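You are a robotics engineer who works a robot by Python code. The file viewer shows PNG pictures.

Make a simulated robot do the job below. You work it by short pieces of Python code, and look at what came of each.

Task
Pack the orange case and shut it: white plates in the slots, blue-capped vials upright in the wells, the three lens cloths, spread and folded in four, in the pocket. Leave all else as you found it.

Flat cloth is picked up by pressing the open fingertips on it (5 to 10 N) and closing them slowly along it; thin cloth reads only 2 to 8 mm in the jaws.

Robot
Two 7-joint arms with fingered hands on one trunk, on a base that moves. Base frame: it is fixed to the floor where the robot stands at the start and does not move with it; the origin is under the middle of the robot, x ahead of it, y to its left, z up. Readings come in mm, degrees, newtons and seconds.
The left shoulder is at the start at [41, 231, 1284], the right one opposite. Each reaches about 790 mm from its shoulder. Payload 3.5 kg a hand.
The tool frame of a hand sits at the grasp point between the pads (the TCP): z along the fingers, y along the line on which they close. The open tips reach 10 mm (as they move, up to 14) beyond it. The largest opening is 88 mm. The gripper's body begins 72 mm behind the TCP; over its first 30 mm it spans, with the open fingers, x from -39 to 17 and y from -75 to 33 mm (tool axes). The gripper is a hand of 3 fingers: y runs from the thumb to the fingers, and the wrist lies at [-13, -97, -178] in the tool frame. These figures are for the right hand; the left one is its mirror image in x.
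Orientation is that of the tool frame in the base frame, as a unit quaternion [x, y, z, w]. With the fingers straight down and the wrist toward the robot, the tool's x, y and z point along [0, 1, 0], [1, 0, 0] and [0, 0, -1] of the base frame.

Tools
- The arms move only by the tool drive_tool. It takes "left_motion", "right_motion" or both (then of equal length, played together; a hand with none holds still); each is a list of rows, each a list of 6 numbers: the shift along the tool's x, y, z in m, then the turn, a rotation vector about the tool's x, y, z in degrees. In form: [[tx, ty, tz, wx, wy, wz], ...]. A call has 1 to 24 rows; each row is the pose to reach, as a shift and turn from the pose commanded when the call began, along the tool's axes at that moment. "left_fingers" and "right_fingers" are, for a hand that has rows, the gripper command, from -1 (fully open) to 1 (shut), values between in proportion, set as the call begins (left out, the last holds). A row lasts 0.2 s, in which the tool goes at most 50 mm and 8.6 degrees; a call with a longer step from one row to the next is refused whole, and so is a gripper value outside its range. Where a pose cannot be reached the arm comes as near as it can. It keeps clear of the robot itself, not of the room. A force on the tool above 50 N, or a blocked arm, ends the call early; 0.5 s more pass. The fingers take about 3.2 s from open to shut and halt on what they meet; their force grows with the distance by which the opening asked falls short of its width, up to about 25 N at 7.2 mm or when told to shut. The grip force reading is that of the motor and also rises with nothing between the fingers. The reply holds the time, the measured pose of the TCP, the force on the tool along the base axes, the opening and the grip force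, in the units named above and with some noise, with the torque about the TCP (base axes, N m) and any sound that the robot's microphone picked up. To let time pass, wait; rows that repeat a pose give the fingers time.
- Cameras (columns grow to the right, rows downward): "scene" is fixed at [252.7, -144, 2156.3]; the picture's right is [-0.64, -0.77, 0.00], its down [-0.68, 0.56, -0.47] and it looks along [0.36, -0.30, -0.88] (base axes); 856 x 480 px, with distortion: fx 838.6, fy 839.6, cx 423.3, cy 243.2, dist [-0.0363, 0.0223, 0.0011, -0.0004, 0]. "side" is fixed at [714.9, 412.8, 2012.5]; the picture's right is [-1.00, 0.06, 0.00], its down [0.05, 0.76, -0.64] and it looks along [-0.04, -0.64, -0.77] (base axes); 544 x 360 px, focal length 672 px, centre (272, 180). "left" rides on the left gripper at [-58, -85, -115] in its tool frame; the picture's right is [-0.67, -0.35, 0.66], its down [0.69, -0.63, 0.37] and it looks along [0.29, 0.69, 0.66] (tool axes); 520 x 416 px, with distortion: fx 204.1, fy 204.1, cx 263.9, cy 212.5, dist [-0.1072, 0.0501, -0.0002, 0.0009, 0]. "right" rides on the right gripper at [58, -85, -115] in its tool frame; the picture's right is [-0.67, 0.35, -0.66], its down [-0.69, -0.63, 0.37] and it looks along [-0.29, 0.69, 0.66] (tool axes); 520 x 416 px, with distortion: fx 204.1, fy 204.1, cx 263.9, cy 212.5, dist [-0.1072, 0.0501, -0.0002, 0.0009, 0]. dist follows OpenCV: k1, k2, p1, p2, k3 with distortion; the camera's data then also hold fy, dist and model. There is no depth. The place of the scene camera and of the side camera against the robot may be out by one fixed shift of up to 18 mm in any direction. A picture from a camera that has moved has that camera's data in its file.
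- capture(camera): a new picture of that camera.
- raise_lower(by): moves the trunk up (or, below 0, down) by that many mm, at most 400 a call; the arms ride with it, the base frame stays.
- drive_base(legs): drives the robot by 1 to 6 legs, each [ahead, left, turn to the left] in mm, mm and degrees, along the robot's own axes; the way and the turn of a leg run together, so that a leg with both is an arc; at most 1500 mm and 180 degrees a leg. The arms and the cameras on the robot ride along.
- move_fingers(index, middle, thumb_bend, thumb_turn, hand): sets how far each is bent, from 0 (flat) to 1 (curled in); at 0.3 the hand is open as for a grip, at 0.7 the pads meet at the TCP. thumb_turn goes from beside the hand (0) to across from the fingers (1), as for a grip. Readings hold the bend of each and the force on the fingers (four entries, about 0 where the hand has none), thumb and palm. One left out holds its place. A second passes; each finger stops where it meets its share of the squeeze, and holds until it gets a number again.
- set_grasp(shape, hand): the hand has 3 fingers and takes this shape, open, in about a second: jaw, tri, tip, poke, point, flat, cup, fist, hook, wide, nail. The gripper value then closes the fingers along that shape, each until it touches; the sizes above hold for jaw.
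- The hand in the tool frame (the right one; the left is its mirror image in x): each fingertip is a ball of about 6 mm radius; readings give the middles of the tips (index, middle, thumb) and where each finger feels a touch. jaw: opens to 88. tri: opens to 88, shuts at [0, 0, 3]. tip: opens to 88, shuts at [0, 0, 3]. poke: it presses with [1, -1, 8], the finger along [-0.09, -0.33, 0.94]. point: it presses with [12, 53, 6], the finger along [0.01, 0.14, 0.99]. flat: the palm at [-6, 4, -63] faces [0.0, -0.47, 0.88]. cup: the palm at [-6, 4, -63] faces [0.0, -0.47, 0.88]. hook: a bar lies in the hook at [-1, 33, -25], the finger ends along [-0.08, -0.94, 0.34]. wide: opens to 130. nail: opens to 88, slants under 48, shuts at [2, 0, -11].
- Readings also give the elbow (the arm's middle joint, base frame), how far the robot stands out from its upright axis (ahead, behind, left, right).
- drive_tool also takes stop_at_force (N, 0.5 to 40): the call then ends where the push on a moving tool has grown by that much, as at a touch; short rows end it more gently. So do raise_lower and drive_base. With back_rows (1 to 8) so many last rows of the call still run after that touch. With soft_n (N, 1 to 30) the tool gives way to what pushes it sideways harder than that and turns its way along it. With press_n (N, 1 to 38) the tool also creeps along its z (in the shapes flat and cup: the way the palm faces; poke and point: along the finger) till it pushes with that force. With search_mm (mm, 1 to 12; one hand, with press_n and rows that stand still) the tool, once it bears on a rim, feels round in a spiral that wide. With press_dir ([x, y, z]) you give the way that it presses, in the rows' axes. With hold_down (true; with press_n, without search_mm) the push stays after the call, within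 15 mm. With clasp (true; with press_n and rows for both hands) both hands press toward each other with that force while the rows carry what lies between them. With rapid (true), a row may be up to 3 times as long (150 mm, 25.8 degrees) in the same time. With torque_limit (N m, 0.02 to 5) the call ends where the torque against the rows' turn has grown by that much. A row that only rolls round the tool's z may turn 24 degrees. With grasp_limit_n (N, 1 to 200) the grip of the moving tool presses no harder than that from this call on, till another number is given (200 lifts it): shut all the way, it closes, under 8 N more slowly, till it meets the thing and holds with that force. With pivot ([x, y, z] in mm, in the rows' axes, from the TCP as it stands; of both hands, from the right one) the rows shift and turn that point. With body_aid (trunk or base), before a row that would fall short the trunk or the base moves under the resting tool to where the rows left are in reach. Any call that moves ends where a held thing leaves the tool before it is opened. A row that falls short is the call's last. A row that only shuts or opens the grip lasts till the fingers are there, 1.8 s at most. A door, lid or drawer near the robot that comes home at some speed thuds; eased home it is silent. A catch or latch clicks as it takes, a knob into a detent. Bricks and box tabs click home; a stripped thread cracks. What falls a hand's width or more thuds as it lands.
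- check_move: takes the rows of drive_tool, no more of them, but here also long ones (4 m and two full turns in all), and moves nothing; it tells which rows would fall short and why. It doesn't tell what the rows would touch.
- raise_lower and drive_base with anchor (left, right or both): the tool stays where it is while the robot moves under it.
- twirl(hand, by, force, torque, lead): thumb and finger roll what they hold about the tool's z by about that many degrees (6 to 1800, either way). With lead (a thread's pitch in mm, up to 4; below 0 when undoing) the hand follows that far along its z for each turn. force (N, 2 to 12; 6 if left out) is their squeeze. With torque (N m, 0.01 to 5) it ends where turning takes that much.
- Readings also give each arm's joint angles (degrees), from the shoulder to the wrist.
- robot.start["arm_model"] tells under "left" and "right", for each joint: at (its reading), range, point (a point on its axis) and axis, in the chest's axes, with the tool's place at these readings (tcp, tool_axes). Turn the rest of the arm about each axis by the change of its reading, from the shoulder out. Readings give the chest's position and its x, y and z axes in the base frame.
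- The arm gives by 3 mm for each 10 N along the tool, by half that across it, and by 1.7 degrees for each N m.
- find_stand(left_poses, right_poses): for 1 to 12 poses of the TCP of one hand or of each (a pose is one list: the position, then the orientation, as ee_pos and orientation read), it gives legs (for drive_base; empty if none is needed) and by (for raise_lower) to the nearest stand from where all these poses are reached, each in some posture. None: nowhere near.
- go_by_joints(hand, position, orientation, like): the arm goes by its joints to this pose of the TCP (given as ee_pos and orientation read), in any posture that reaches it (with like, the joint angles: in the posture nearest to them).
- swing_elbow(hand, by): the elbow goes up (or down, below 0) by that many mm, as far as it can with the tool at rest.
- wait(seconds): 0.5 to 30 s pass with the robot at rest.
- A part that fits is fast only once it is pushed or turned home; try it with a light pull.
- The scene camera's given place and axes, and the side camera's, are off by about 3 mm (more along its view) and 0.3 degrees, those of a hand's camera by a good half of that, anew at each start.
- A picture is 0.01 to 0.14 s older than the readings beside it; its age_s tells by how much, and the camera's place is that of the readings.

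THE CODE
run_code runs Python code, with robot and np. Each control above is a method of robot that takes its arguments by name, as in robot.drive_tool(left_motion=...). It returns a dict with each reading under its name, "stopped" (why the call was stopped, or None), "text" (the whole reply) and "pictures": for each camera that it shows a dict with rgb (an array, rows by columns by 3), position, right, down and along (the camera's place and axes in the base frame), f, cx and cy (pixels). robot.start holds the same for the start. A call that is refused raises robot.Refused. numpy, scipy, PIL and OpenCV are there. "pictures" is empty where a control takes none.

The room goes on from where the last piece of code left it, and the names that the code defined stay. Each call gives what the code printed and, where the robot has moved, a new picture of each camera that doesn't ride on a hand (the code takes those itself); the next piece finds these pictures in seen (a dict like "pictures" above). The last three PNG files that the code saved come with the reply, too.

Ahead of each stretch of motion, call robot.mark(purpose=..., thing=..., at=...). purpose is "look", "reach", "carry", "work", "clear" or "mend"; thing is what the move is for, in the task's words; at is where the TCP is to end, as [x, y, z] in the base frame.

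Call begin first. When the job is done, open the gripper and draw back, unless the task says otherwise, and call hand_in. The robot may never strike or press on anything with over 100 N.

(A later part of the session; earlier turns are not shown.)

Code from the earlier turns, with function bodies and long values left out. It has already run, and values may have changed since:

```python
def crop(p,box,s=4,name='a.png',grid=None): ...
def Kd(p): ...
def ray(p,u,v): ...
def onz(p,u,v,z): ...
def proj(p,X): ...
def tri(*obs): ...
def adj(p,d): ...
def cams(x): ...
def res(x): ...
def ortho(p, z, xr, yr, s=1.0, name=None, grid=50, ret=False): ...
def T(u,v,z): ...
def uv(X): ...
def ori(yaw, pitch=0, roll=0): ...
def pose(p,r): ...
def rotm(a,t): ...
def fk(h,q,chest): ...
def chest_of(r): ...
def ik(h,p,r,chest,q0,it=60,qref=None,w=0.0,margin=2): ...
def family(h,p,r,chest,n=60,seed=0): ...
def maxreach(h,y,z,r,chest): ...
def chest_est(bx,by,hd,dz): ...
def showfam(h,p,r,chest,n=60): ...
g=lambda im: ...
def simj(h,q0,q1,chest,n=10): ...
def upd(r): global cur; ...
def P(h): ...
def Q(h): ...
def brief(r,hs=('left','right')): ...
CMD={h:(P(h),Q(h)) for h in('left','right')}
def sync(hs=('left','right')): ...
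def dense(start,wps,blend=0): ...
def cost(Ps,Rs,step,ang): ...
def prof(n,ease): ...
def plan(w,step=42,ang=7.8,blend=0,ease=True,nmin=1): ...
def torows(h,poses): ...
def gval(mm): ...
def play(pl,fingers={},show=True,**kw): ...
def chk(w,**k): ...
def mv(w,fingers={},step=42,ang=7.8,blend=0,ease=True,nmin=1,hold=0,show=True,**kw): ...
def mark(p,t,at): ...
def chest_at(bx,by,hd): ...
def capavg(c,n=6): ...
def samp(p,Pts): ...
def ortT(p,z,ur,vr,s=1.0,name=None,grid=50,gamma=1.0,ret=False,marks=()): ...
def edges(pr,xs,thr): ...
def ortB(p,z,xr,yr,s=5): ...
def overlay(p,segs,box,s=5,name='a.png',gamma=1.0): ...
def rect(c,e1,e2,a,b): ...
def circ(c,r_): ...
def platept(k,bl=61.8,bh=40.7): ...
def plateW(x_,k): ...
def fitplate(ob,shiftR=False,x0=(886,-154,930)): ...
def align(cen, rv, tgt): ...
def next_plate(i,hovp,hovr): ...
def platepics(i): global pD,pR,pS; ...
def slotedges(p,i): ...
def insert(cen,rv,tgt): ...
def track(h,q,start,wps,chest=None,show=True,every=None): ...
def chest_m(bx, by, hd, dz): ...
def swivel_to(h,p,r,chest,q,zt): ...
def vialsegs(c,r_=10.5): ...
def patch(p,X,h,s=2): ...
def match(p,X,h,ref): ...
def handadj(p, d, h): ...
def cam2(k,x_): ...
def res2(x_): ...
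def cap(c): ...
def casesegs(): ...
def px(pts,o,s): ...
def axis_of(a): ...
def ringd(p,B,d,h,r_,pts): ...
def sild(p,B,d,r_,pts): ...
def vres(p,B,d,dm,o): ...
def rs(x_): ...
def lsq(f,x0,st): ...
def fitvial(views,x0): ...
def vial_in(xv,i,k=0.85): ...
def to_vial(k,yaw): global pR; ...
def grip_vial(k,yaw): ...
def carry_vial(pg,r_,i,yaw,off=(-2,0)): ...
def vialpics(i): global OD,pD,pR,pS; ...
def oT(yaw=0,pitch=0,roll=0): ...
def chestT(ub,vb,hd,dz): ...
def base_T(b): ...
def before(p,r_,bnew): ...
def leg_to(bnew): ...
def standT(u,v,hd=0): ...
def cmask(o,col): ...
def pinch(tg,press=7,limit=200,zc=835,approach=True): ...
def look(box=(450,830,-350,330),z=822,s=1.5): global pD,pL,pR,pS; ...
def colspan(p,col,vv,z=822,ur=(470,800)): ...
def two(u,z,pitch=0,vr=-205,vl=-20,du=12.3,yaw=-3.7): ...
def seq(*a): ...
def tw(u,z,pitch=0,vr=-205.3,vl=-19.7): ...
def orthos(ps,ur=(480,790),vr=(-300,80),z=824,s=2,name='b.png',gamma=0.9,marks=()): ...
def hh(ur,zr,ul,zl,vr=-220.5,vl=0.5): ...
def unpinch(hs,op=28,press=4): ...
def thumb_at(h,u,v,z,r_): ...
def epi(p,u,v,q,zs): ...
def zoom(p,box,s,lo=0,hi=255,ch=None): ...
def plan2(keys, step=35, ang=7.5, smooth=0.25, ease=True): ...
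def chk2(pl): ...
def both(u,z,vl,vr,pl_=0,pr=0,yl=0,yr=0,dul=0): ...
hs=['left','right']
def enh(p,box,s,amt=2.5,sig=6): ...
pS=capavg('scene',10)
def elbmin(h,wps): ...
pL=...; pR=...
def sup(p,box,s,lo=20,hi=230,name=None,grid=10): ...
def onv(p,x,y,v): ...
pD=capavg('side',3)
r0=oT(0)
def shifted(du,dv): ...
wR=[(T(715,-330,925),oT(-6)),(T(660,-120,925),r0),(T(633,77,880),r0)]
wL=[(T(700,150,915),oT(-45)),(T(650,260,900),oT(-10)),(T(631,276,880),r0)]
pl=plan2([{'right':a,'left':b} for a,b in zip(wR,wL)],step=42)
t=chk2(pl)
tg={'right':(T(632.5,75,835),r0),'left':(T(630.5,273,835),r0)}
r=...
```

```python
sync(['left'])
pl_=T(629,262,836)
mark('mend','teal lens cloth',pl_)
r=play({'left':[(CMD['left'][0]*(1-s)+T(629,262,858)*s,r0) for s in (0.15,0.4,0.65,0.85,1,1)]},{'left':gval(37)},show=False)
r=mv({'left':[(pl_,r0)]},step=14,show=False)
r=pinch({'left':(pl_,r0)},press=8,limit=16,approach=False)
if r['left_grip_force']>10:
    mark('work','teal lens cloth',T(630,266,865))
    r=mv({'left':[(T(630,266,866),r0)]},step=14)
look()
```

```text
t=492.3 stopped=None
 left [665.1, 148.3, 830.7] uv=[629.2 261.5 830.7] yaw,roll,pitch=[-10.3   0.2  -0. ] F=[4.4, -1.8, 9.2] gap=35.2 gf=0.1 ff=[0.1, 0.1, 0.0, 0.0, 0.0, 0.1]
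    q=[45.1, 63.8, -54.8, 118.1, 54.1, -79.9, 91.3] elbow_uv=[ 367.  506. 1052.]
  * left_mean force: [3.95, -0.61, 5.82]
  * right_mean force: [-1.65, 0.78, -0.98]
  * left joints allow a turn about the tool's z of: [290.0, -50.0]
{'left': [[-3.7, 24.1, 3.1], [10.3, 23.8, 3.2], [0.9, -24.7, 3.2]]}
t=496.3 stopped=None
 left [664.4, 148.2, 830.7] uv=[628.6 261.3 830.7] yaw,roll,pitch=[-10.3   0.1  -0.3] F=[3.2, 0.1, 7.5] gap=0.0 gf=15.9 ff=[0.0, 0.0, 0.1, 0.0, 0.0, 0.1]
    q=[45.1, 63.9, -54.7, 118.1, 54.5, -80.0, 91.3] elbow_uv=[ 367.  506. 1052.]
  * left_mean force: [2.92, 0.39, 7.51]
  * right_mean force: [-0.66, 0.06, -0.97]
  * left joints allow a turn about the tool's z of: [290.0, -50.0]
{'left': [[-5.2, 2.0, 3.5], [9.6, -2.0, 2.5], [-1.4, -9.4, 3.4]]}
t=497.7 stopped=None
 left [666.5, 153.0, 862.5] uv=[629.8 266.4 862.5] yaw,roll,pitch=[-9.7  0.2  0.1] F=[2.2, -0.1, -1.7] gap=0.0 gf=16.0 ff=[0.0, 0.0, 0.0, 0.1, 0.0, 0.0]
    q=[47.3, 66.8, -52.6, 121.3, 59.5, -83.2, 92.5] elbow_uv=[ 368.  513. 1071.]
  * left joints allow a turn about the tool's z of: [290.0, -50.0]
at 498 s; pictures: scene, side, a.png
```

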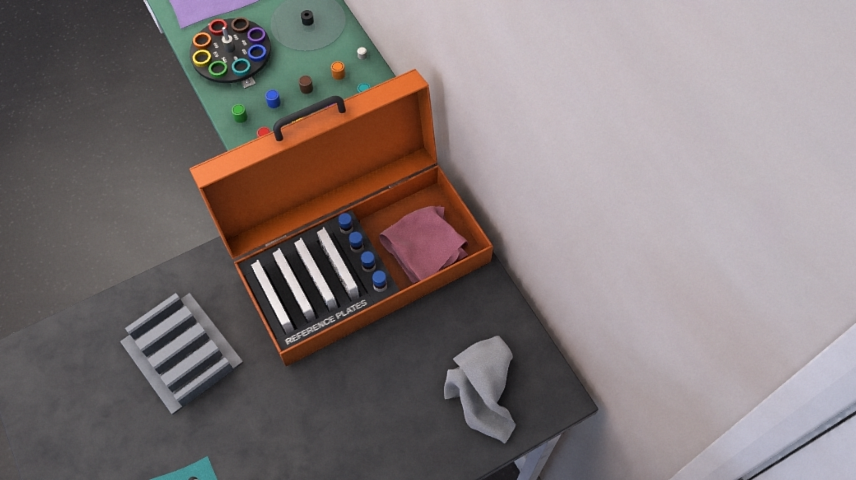

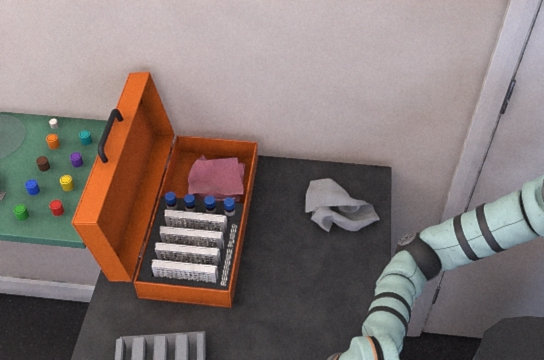

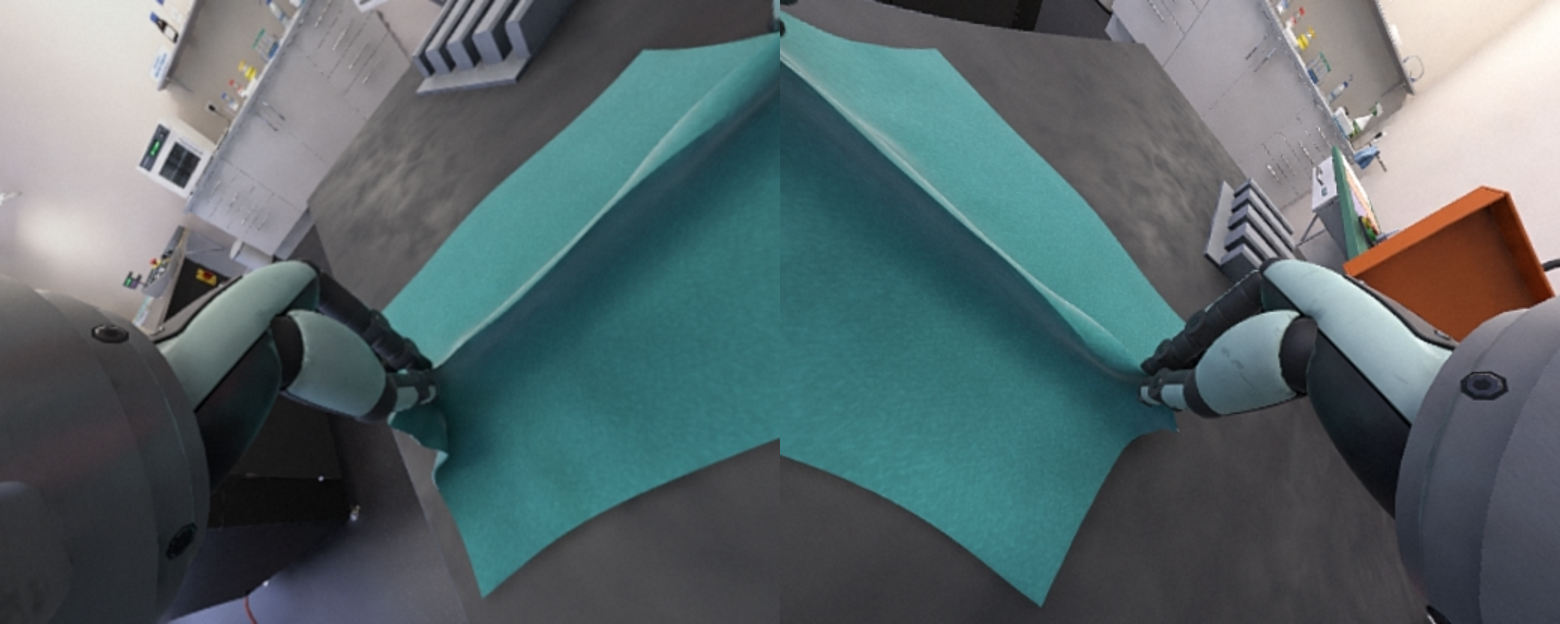

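```python
orthos([pL,pR],(500,760),(20,340),822,2.4)
```

```text
at 498 s; pictures: b.png
```

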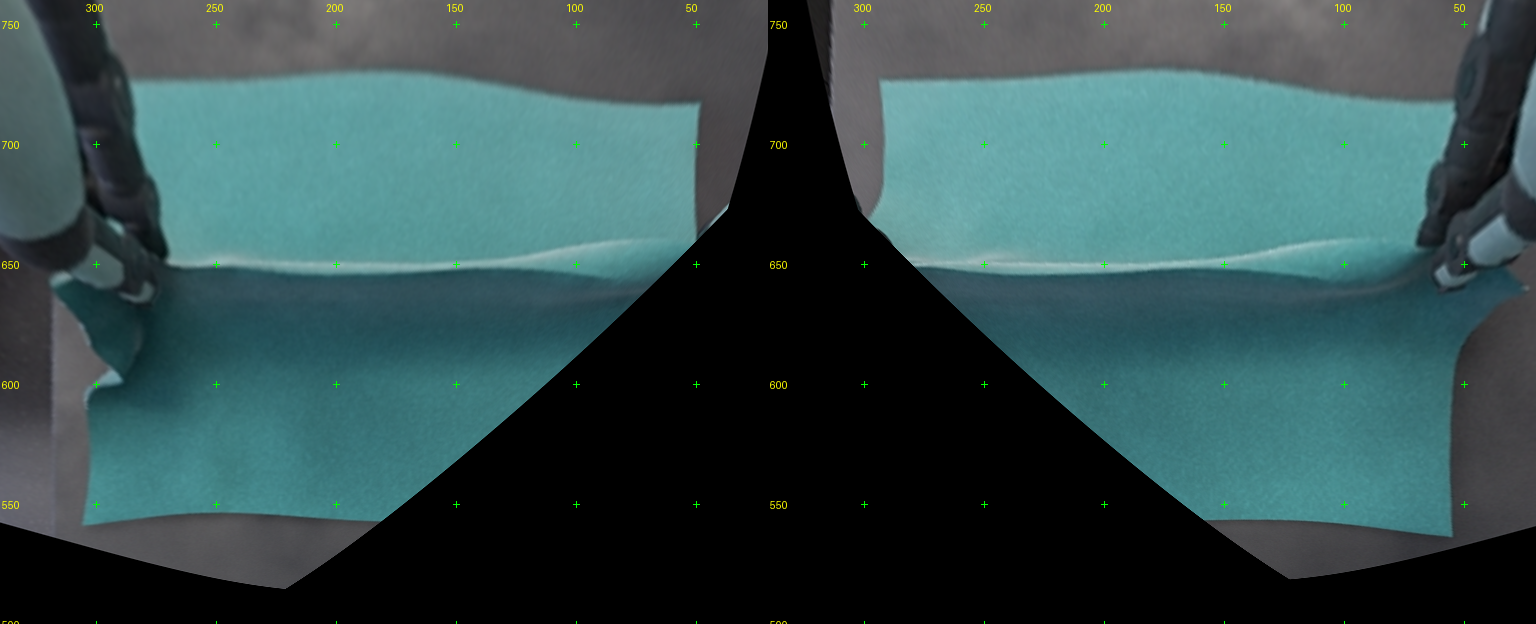

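```python
sync(hs)
def both(u,vR,z,sep=192,pit=0,dzl=0): return {'right':(T(u,vR,z),oT(0,pit)),'left':(T(u,vR+sep,z+dzl),oT(0,pit))}
keys=[both(630,75,915),both(625,60,962),both(595,-30,962)]
pl=plan2(keys,step=26)
t=chk2(pl);print(t,elbmin('right',[k['right'] for k in keys]))
mark('work','teal lens cloth',keys[-1]['right'][0])
if t.startswith('every row'): r=play(pl)
look()
```

```text
every row is in reach sep [191, 191, 191, 192, 192, 192, 192, 192, 192] -255.1
t=500.6 stopped=None
 right [581.1, -133.2, 961.7] uv=[595.4 -30.3 961.7] yaw,roll,pitch=[-9.7  0.1 -0.2] F=[-1.9, 2.4, -0.5] gap=0.0 gf=14.2 ff=[0.0, 0.0, 0.0, 0.0, 0.1, 0.0]
    q=[61.7, 33.9, -46.7, 124.3, 88.9, -141.9, 129.4] elbow_uv=[ 468. -306. 1027.]
 left [613.9, 56.1, 962.0] uv=[594.8 161.9 962. ] yaw,roll,pitch=[-10.3   0.2   0.1] F=[3.6, 1.3, -1.5] gap=0.0 gf=16.3 ff=[0.1, 0.0, 0.1, 0.1, 0.0, 0.1]
    q=[69.7, 57.4, -58.1, 131.3, 83.4, -113.2, 119.9] elbow_uv=[ 446.  456. 1114.]
  * left joints allow a turn about the tool's z of: [150.0, -30.0]
  * right joints allow a turn about the tool's z of: [20.0, -160.0]
at 501 s; pictures: scene, side, a.png
```

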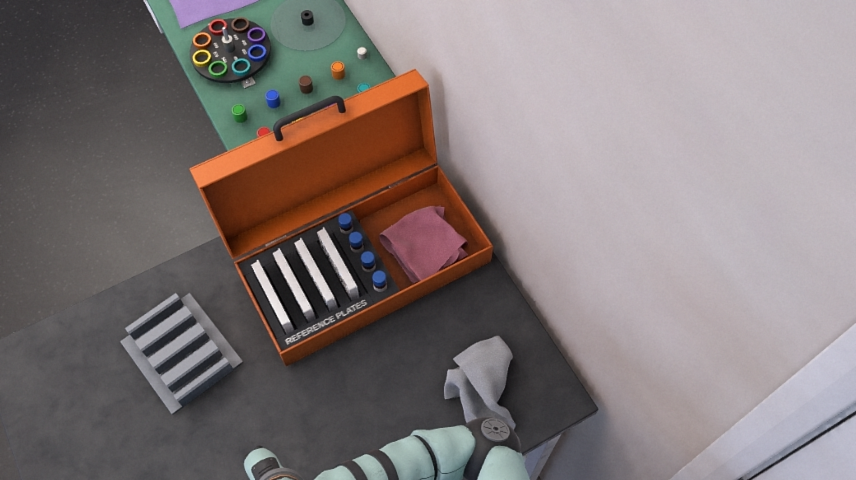

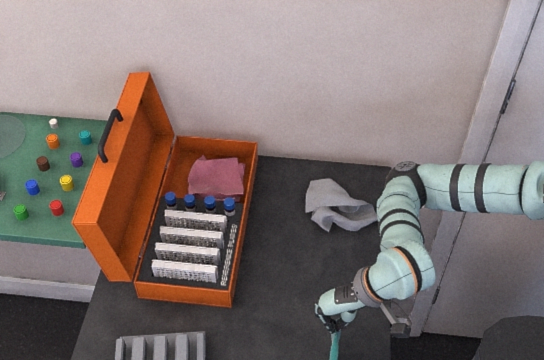

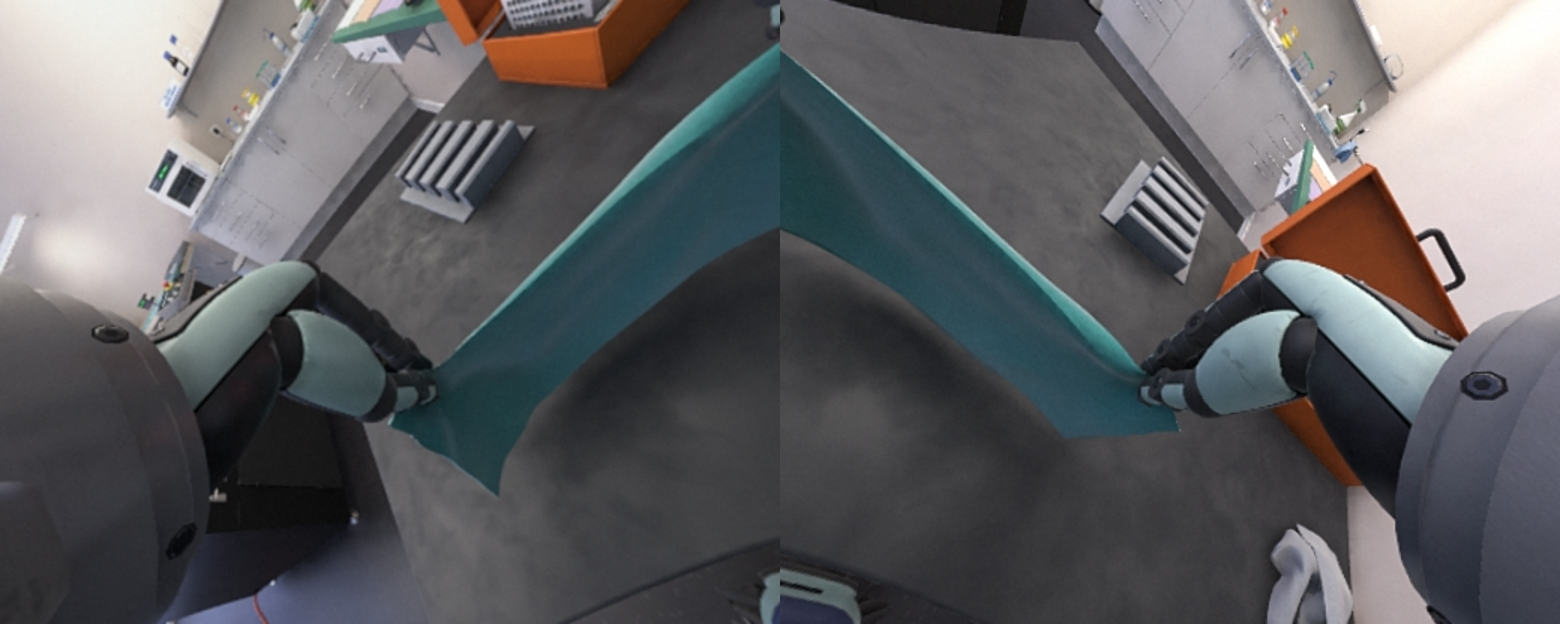

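```python
keys=[both(600,-30,941),both(650,-30,917),both(705,-30,882),both(742,-30,852),both(746,-30,841)]
pl=plan2(keys,step=17)
t=chk2(pl);print(t)
mark('work','teal lens cloth',keys[-1]['right'][0])
if t.startswith('every row'): r=play(pl)
look()
orthos([pL,pR],(560,800),(-90,220),824,2.4)
```

```text
every row is in reach sep [192, 191, 192, 191, 192, 192, 192, 192, 192, 192, 192, 192, 192, 192]
t=504.6 stopped=None
 right [729.5, -158.0, 840.4] uv=[745.9 -28.9 840.4] yaw,roll,pitch=[-9.7  0.1 -0.3] F=[-1.1, -0.1, 1.0] gap=0.0 gf=13.8 ff=[0.1, 0.1, 0.0, 0.1, 0.1, 0.1]
    q=[60.0, 25.2, -49.4, 81.7, 51.7, -91.2, 84.4] elbow_uv=[ 466. -266. 1001.]
 left [762.6, 29.1, 840.5] uv=[746.  161.1 840.5] yaw,roll,pitch=[-10.3   0.2   0.1] F=[3.0, -1.3, -1.3] gap=0.0 gf=16.0 ff=[0.1, 0.0, 0.1, 0.0, 0.0, 0.0]
    q=[63.4, 40.6, -60.2, 88.0, 57.9, -80.5, 85.5] elbow_uv=[ 463.  394. 1044.]
  * left joints allow a turn about the tool's z of: [100.0, -80.0]
  * right joints allow a turn about the tool's z of: [80.0, -100.0]
at 505 s; pictures: scene, side, a.png, b.png
```

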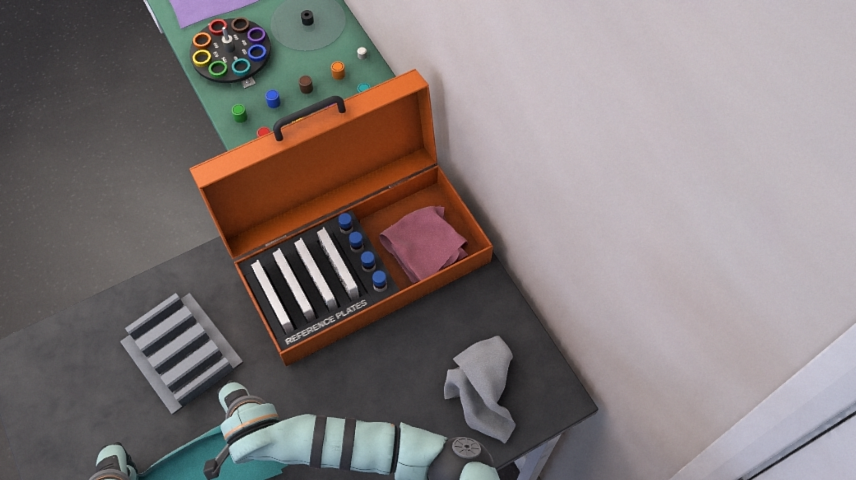

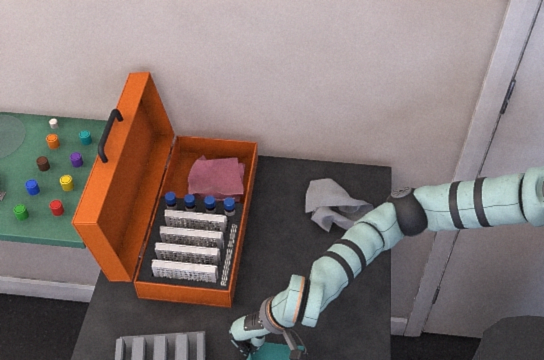

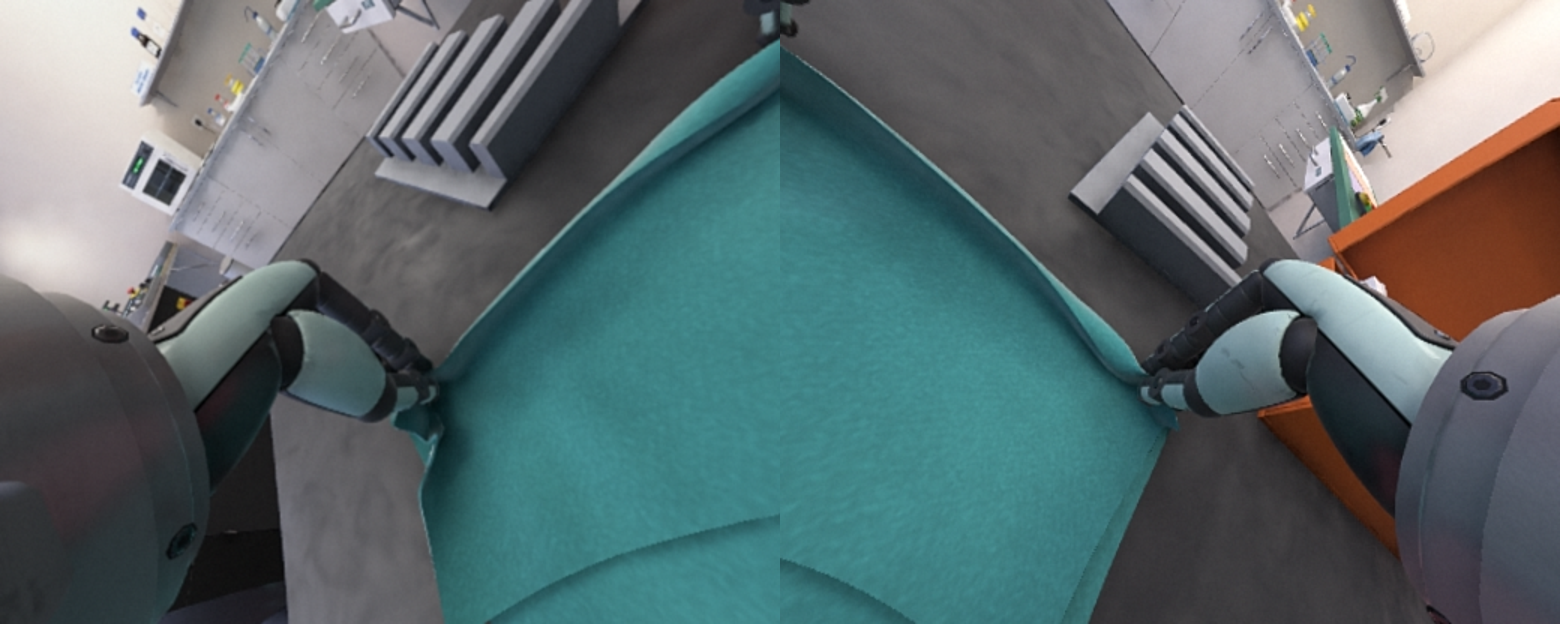

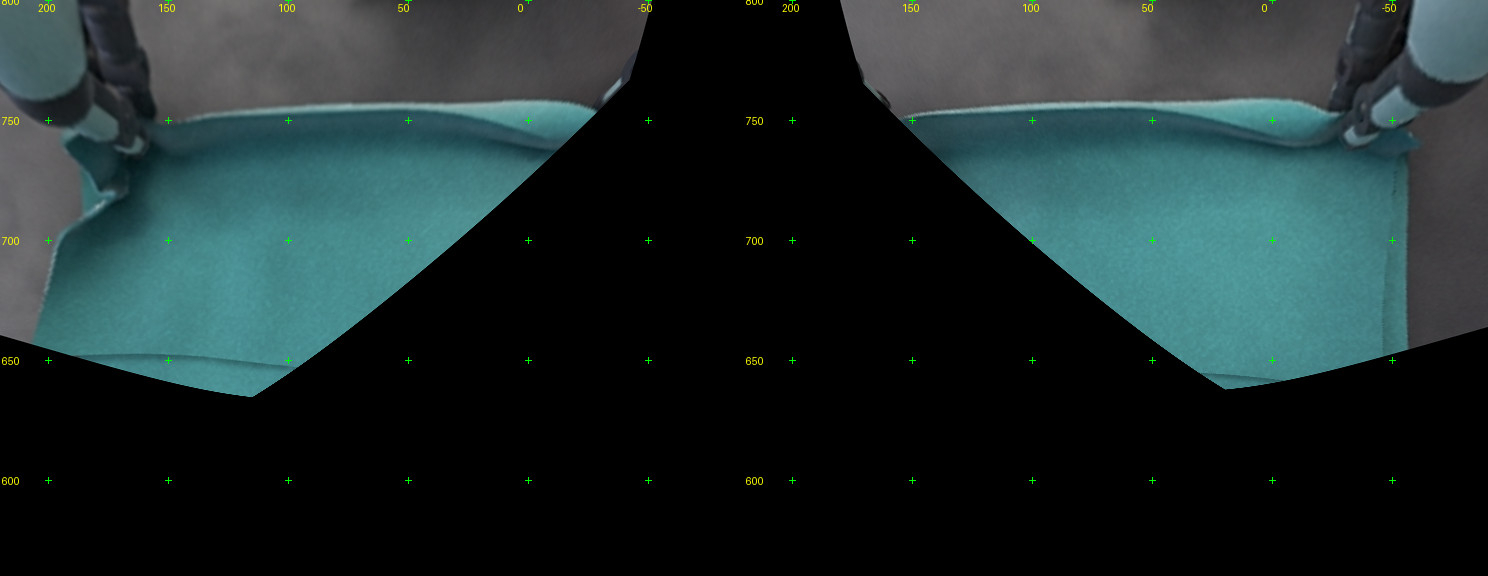

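```python
mark('clear','teal lens cloth',T(748,-30,885))
r=play({h:[CMD[h]]*6 for h in hs},{h:gval(32) for h in hs},show=False)
keys=[both(750,-30,880)]
r=play(plan2(keys,step=16))
look()
orthos([pL,pR,pS,pD],(580,800),(-90,220),824,2.4)
```

```text
t=507.9 stopped=None
 right [733.4, -158.9, 879.0] uv=[749.9 -29.1 879. ] yaw,roll,pitch=[-9.7  0.1 -0.3] F=[-1.3, 0.6, -2.7] gap=32.8 gf=0.0 ff=[0.1, 0.0, 0.0, 0.0, 0.1, 0.0]
    q=[62.6, 26.0, -46.5, 83.9, 56.5, -97.1, 85.2] elbow_uv=[ 474. -267. 1015.]
 left [766.0, 28.8, 880.2] uv=[749.4 161.4 880.2] yaw,roll,pitch=[-10.3   0.2   0.1] F=[1.9, -2.0, -2.0] gap=32.0 gf=0.1 ff=[0.1, 0.0, 0.0, 0.0, 0.0, 0.0]
    q=[66.4, 42.4, -58.1, 90.4, 63.4, -85.4, 86.0] elbow_uv=[ 468.  398. 1062.]
  * left joints allow a turn about the tool's z of: [110.0, -70.0]
  * right joints allow a turn about the tool's z of: [80.0, -100.0]
at 508 s; pictures: scene, side, a.png, b.png
```

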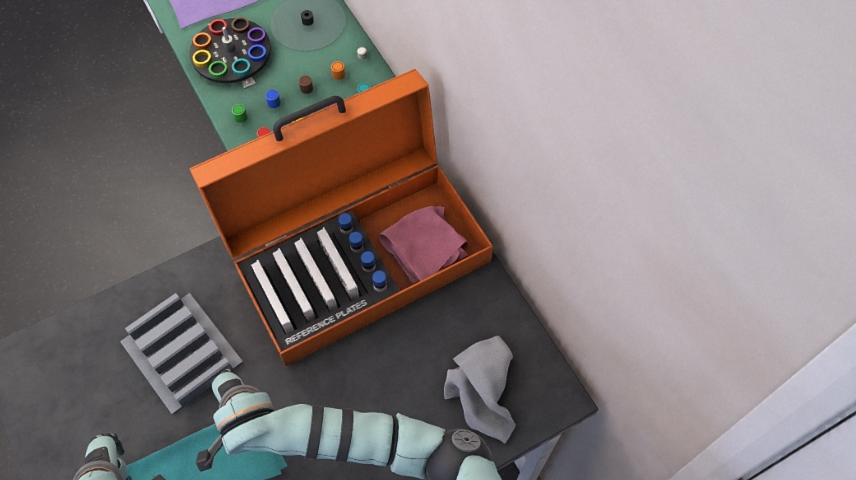

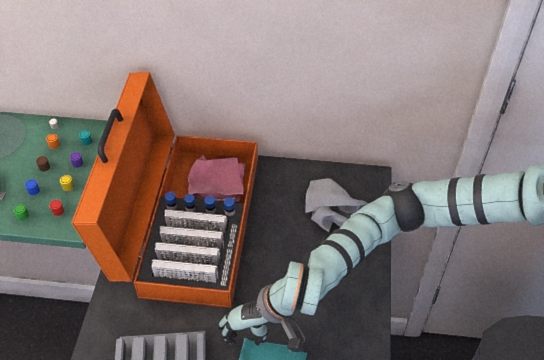

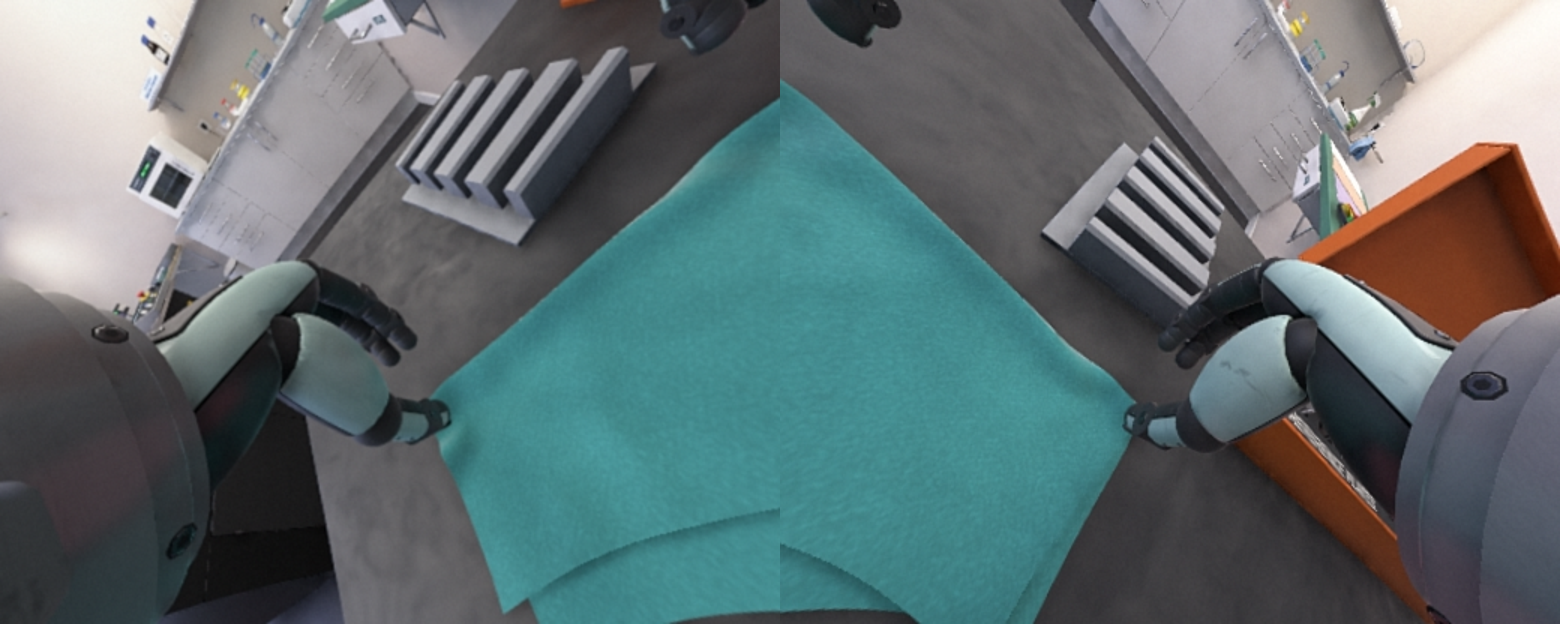

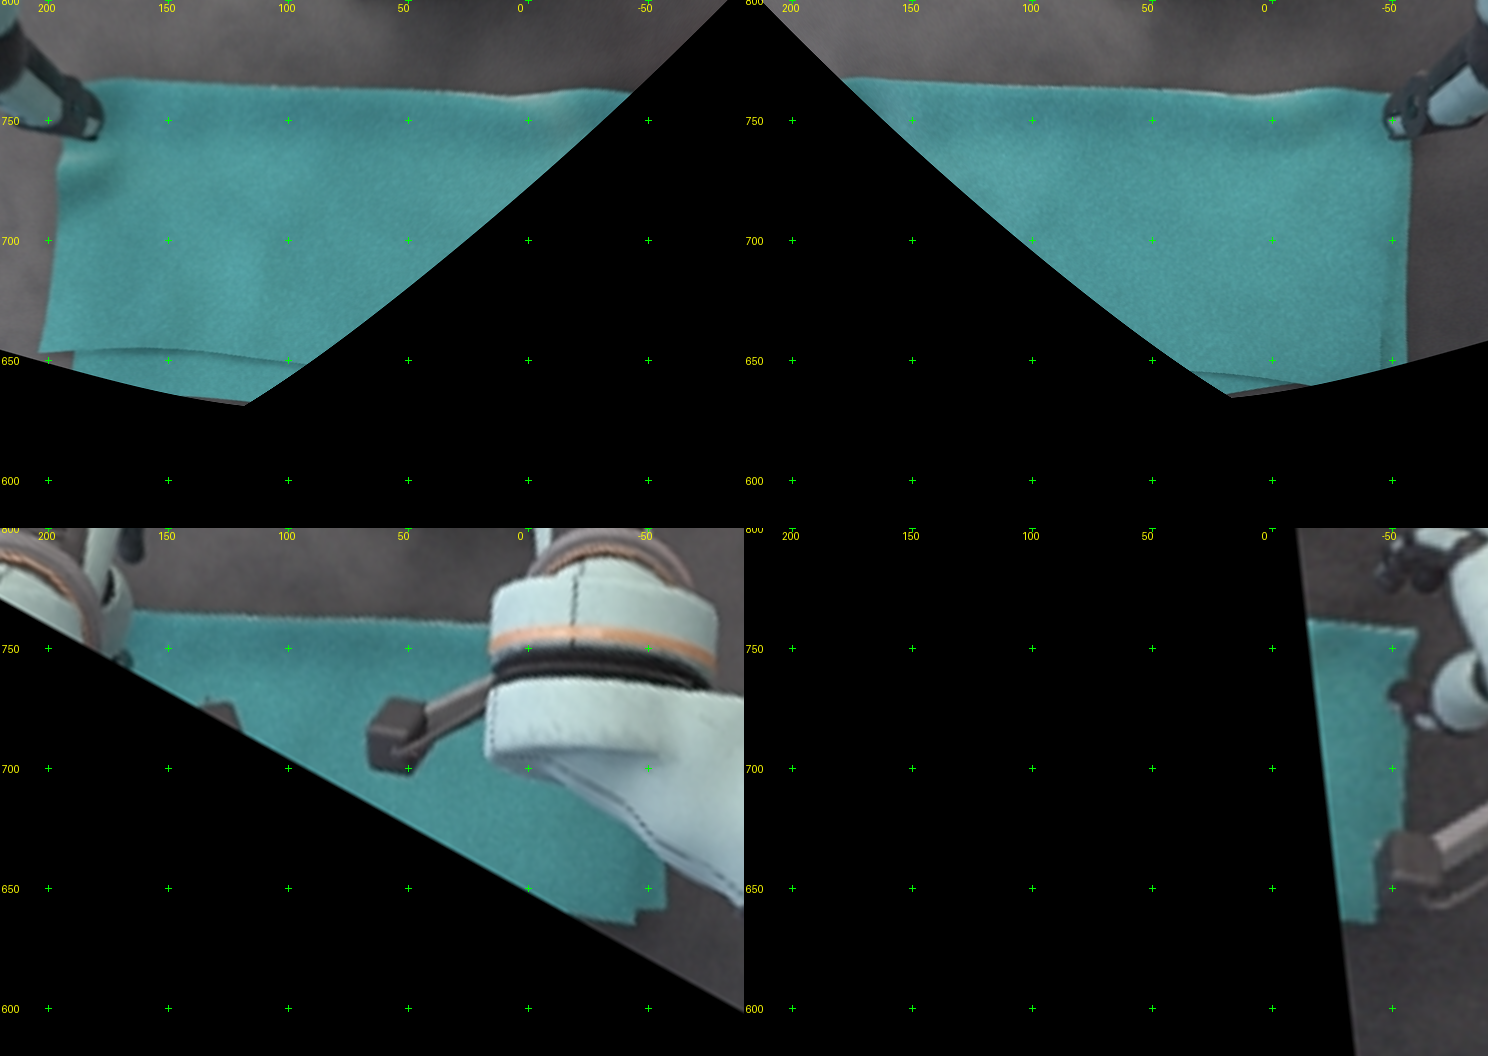

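```python
r88=oT(88)
keys=[{'right':(T(725,0,890),oT(40)),'left':(T(750,215,895),oT(-25))},{'right':(T(700,71,868),r88),'left':(T(745,245,900),oT(-55))}]
pl=plan2(keys,step=35)
t=chk2(pl);print(t,elbmin('right',[k['right'] for k in keys]))
mark('reach','teal lens cloth',T(700,71,832))
if t.startswith('every row'): r=play(pl,{'right':gval(37)})
look()
orthos([pL,pR,pS,pD],(580,800),(-90,220),824,2.4,marks=[(700,71)])
```

```text
every row is in reach sep [194, 198, 203, 208, 212, 213, 209, 203, 198, 193, 188, 184, 182] -289.4
t=511.3 stopped=None
 right [701.4, -49.7, 867.6] uv=[699.4  72.9 867.6] yaw,roll,pitch=[78.1  0.4  0.2] F=[0.1, -1.4, -0.9] gap=36.0 gf=0.1 ff=[0.0, 0.1, 0.0, 0.0, 0.1, 0.0]
    q=[68.9, 17.6, -45.0, 61.4, 103.1, -82.2, -22.0] elbow_uv=[ 490. -215. 1033.]
 left [776.0, 111.7, 899.7] uv=[744.8 244.8 899.7] yaw,roll,pitch=[-65.    0.4  -0. ] F=[3.7, -1.4, -0.3] gap=32.0 gf=0.0 ff=[0.1, 0.0, 0.0, 0.0, 0.0, 0.1]
    q=[61.6, 54.1, -47.5, 78.2, 108.2, -68.7, -9.5] elbow_uv=[ 436.  455. 1078.]
  * left joints allow a turn about the tool's z of: [60.0, -130.0]
  * right joints allow a turn about the tool's z of: [150.0, -30.0]
at 511 s; pictures: scene, side, a.png, b.png
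```

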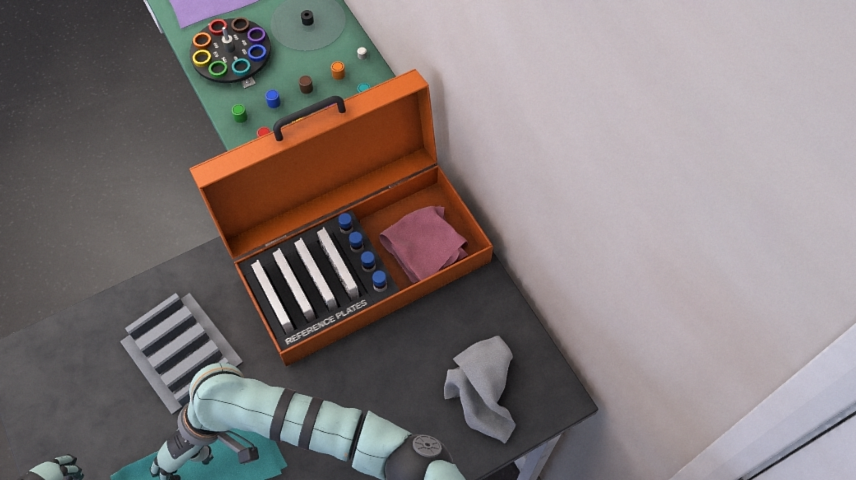

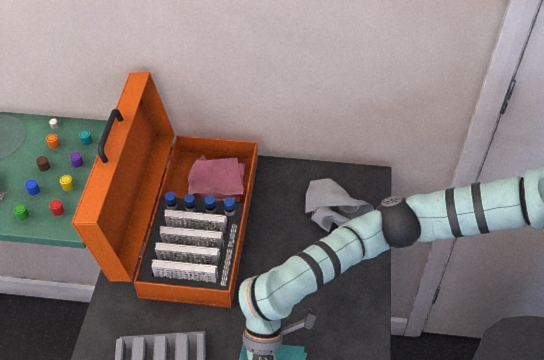

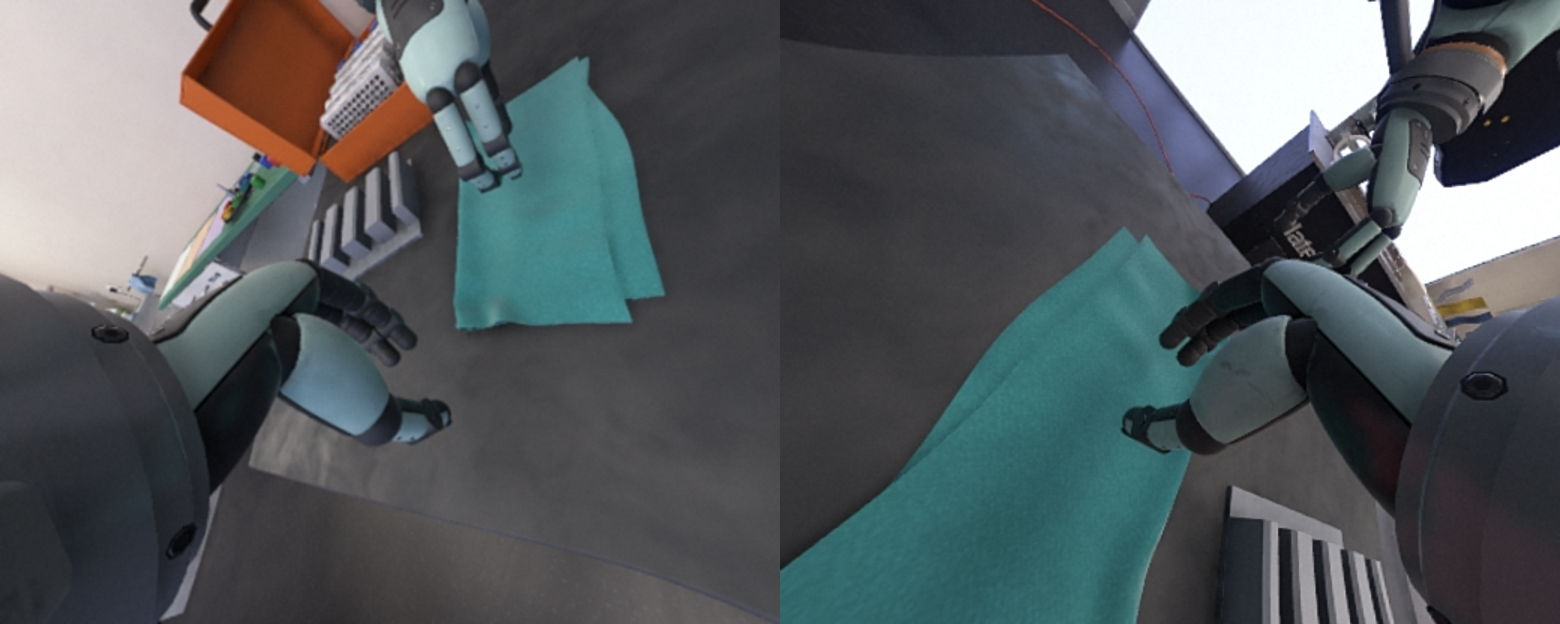

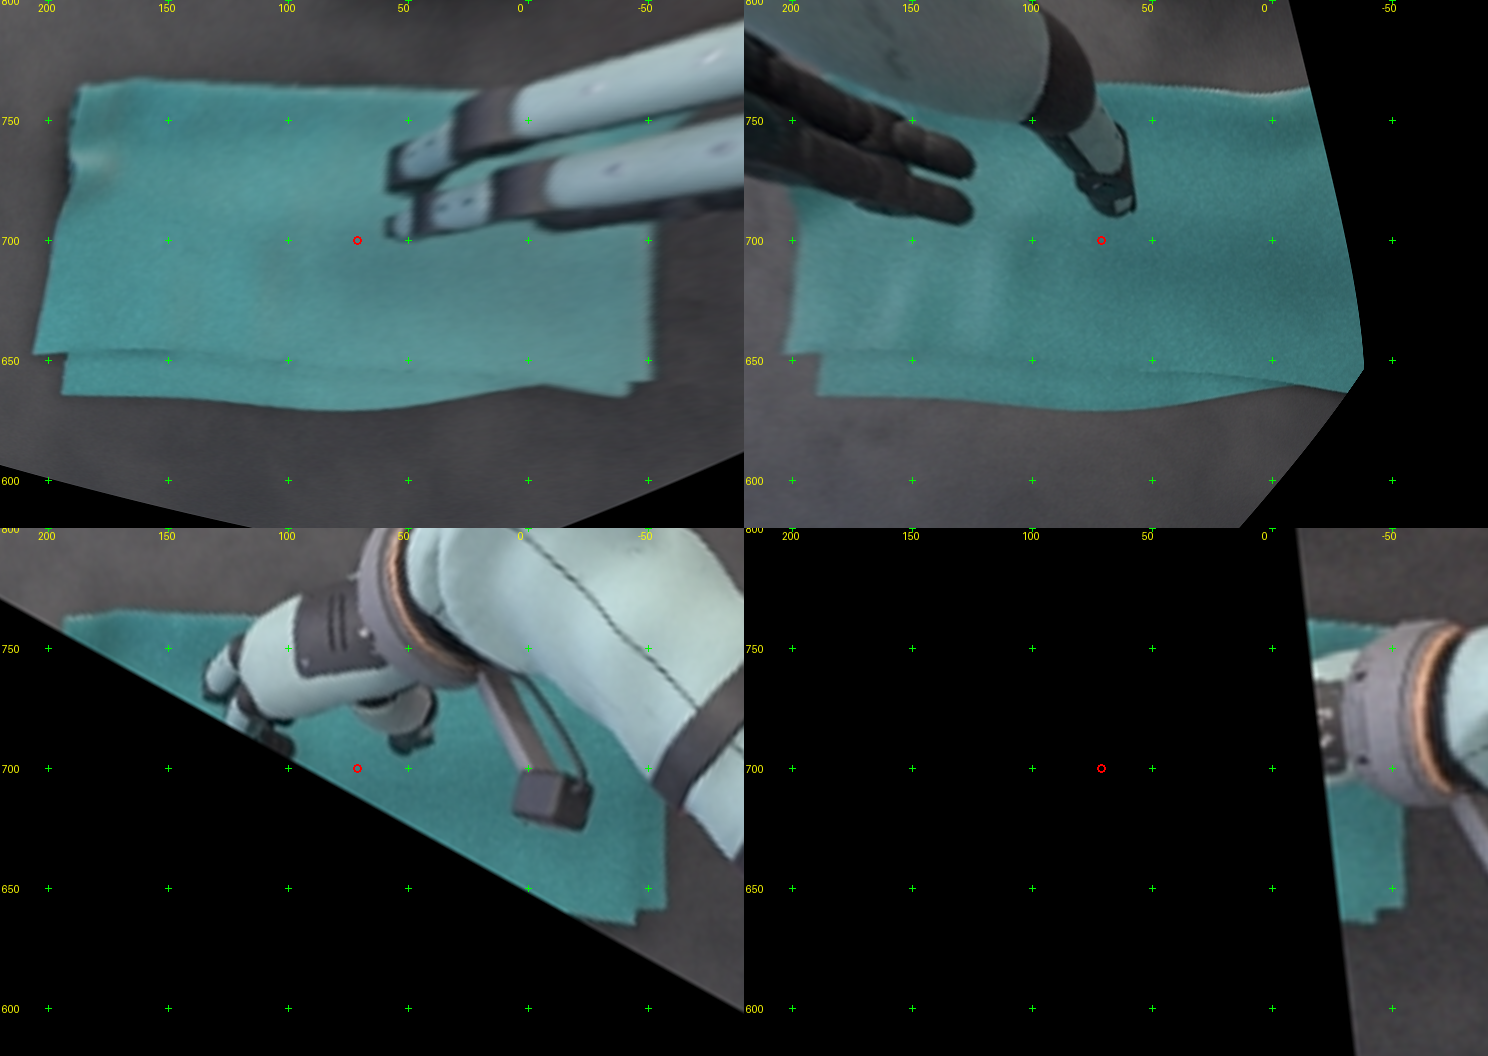

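```python
sync(['right'])
pm=T(700,71,835)
r=mv({'right':[(pm,r88)]},step=18,show=False)
r=pinch({'right':(pm,r88)},press=10,limit=19,approach=False)
mark('work','teal lens cloth',T(700,71,975))
r=mv({'right':[(T(700,71,882),r88)]},step=14)
look()
```

```text
t=513.7 stopped=None
 right [702.2, -51.5, 829.9] uv=[700.5  71.2 829.9] yaw,roll,pitch=[78.  -0.1  0.4] F=[-0.4, -0.9, 13.3] gap=36.8 gf=0.1 ff=[0.1, 0.1, 0.0, 0.0, 0.0, 0.0]
    q=[66.4, 15.1, -44.9, 56.5, 100.4, -78.5, -28.4] elbow_uv=[ 482. -206. 1017.]
  * left_mean force: [3.81, -1.31, -0.33]
  * right_mean force: [-0.75, -0.14, 7.79]
  * right joints allow a turn about the tool's z of: [140.0, -20.0]
{'right': [[4.8, 24.5, 2.8], [-8.5, 23.9, 2.8], [-0.1, -25.8, 3.5]]}
t=517.8 stopped=None
 right [702.0, -51.7, 829.9] uv=[700.3  71.  829.9] yaw,roll,pitch=[78.1 -0.1 -0.1] F=[-0.4, -1.2, 10.6] gap=0.0 gf=19.1 ff=[0.1, 0.1, 0.1, 0.0, 0.0, 0.0]
    q=[66.4, 15.2, -45.1, 56.8, 100.2, -78.7, -27.9] elbow_uv=[ 482. -206. 1018.]
  * left_mean force: [3.67, -1.68, 0.74]
  * right_mean force: [-0.15, -0.73, 10.12]
  * right joints allow a turn about the tool's z of: [140.0, -20.0]
{'right': [[4.5, 1.6, 3.4], [-8.7, 2.6, 2.6], [-0.7, -10.2, 1.6]]}
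t=519.2 stopped=None
 right [701.4, -52.7, 877.6] uv=[699.9  69.9 877.6] yaw,roll,pitch=[78.1 -0.  -0.1] F=[-0.4, 2.6, -0.7] gap=0.0 gf=19.2 ff=[0.0, 0.1, 0.1, 0.0, 0.0, 0.0]
    q=[69.3, 18.4, -44.5, 63.0, 103.3, -83.5, -20.4] elbow_uv=[ 491. -218. 1036.]
  * right joints allow a turn about the tool's z of: [160.0, -30.0]
at 519 s; pictures: scene, side, a.png
```

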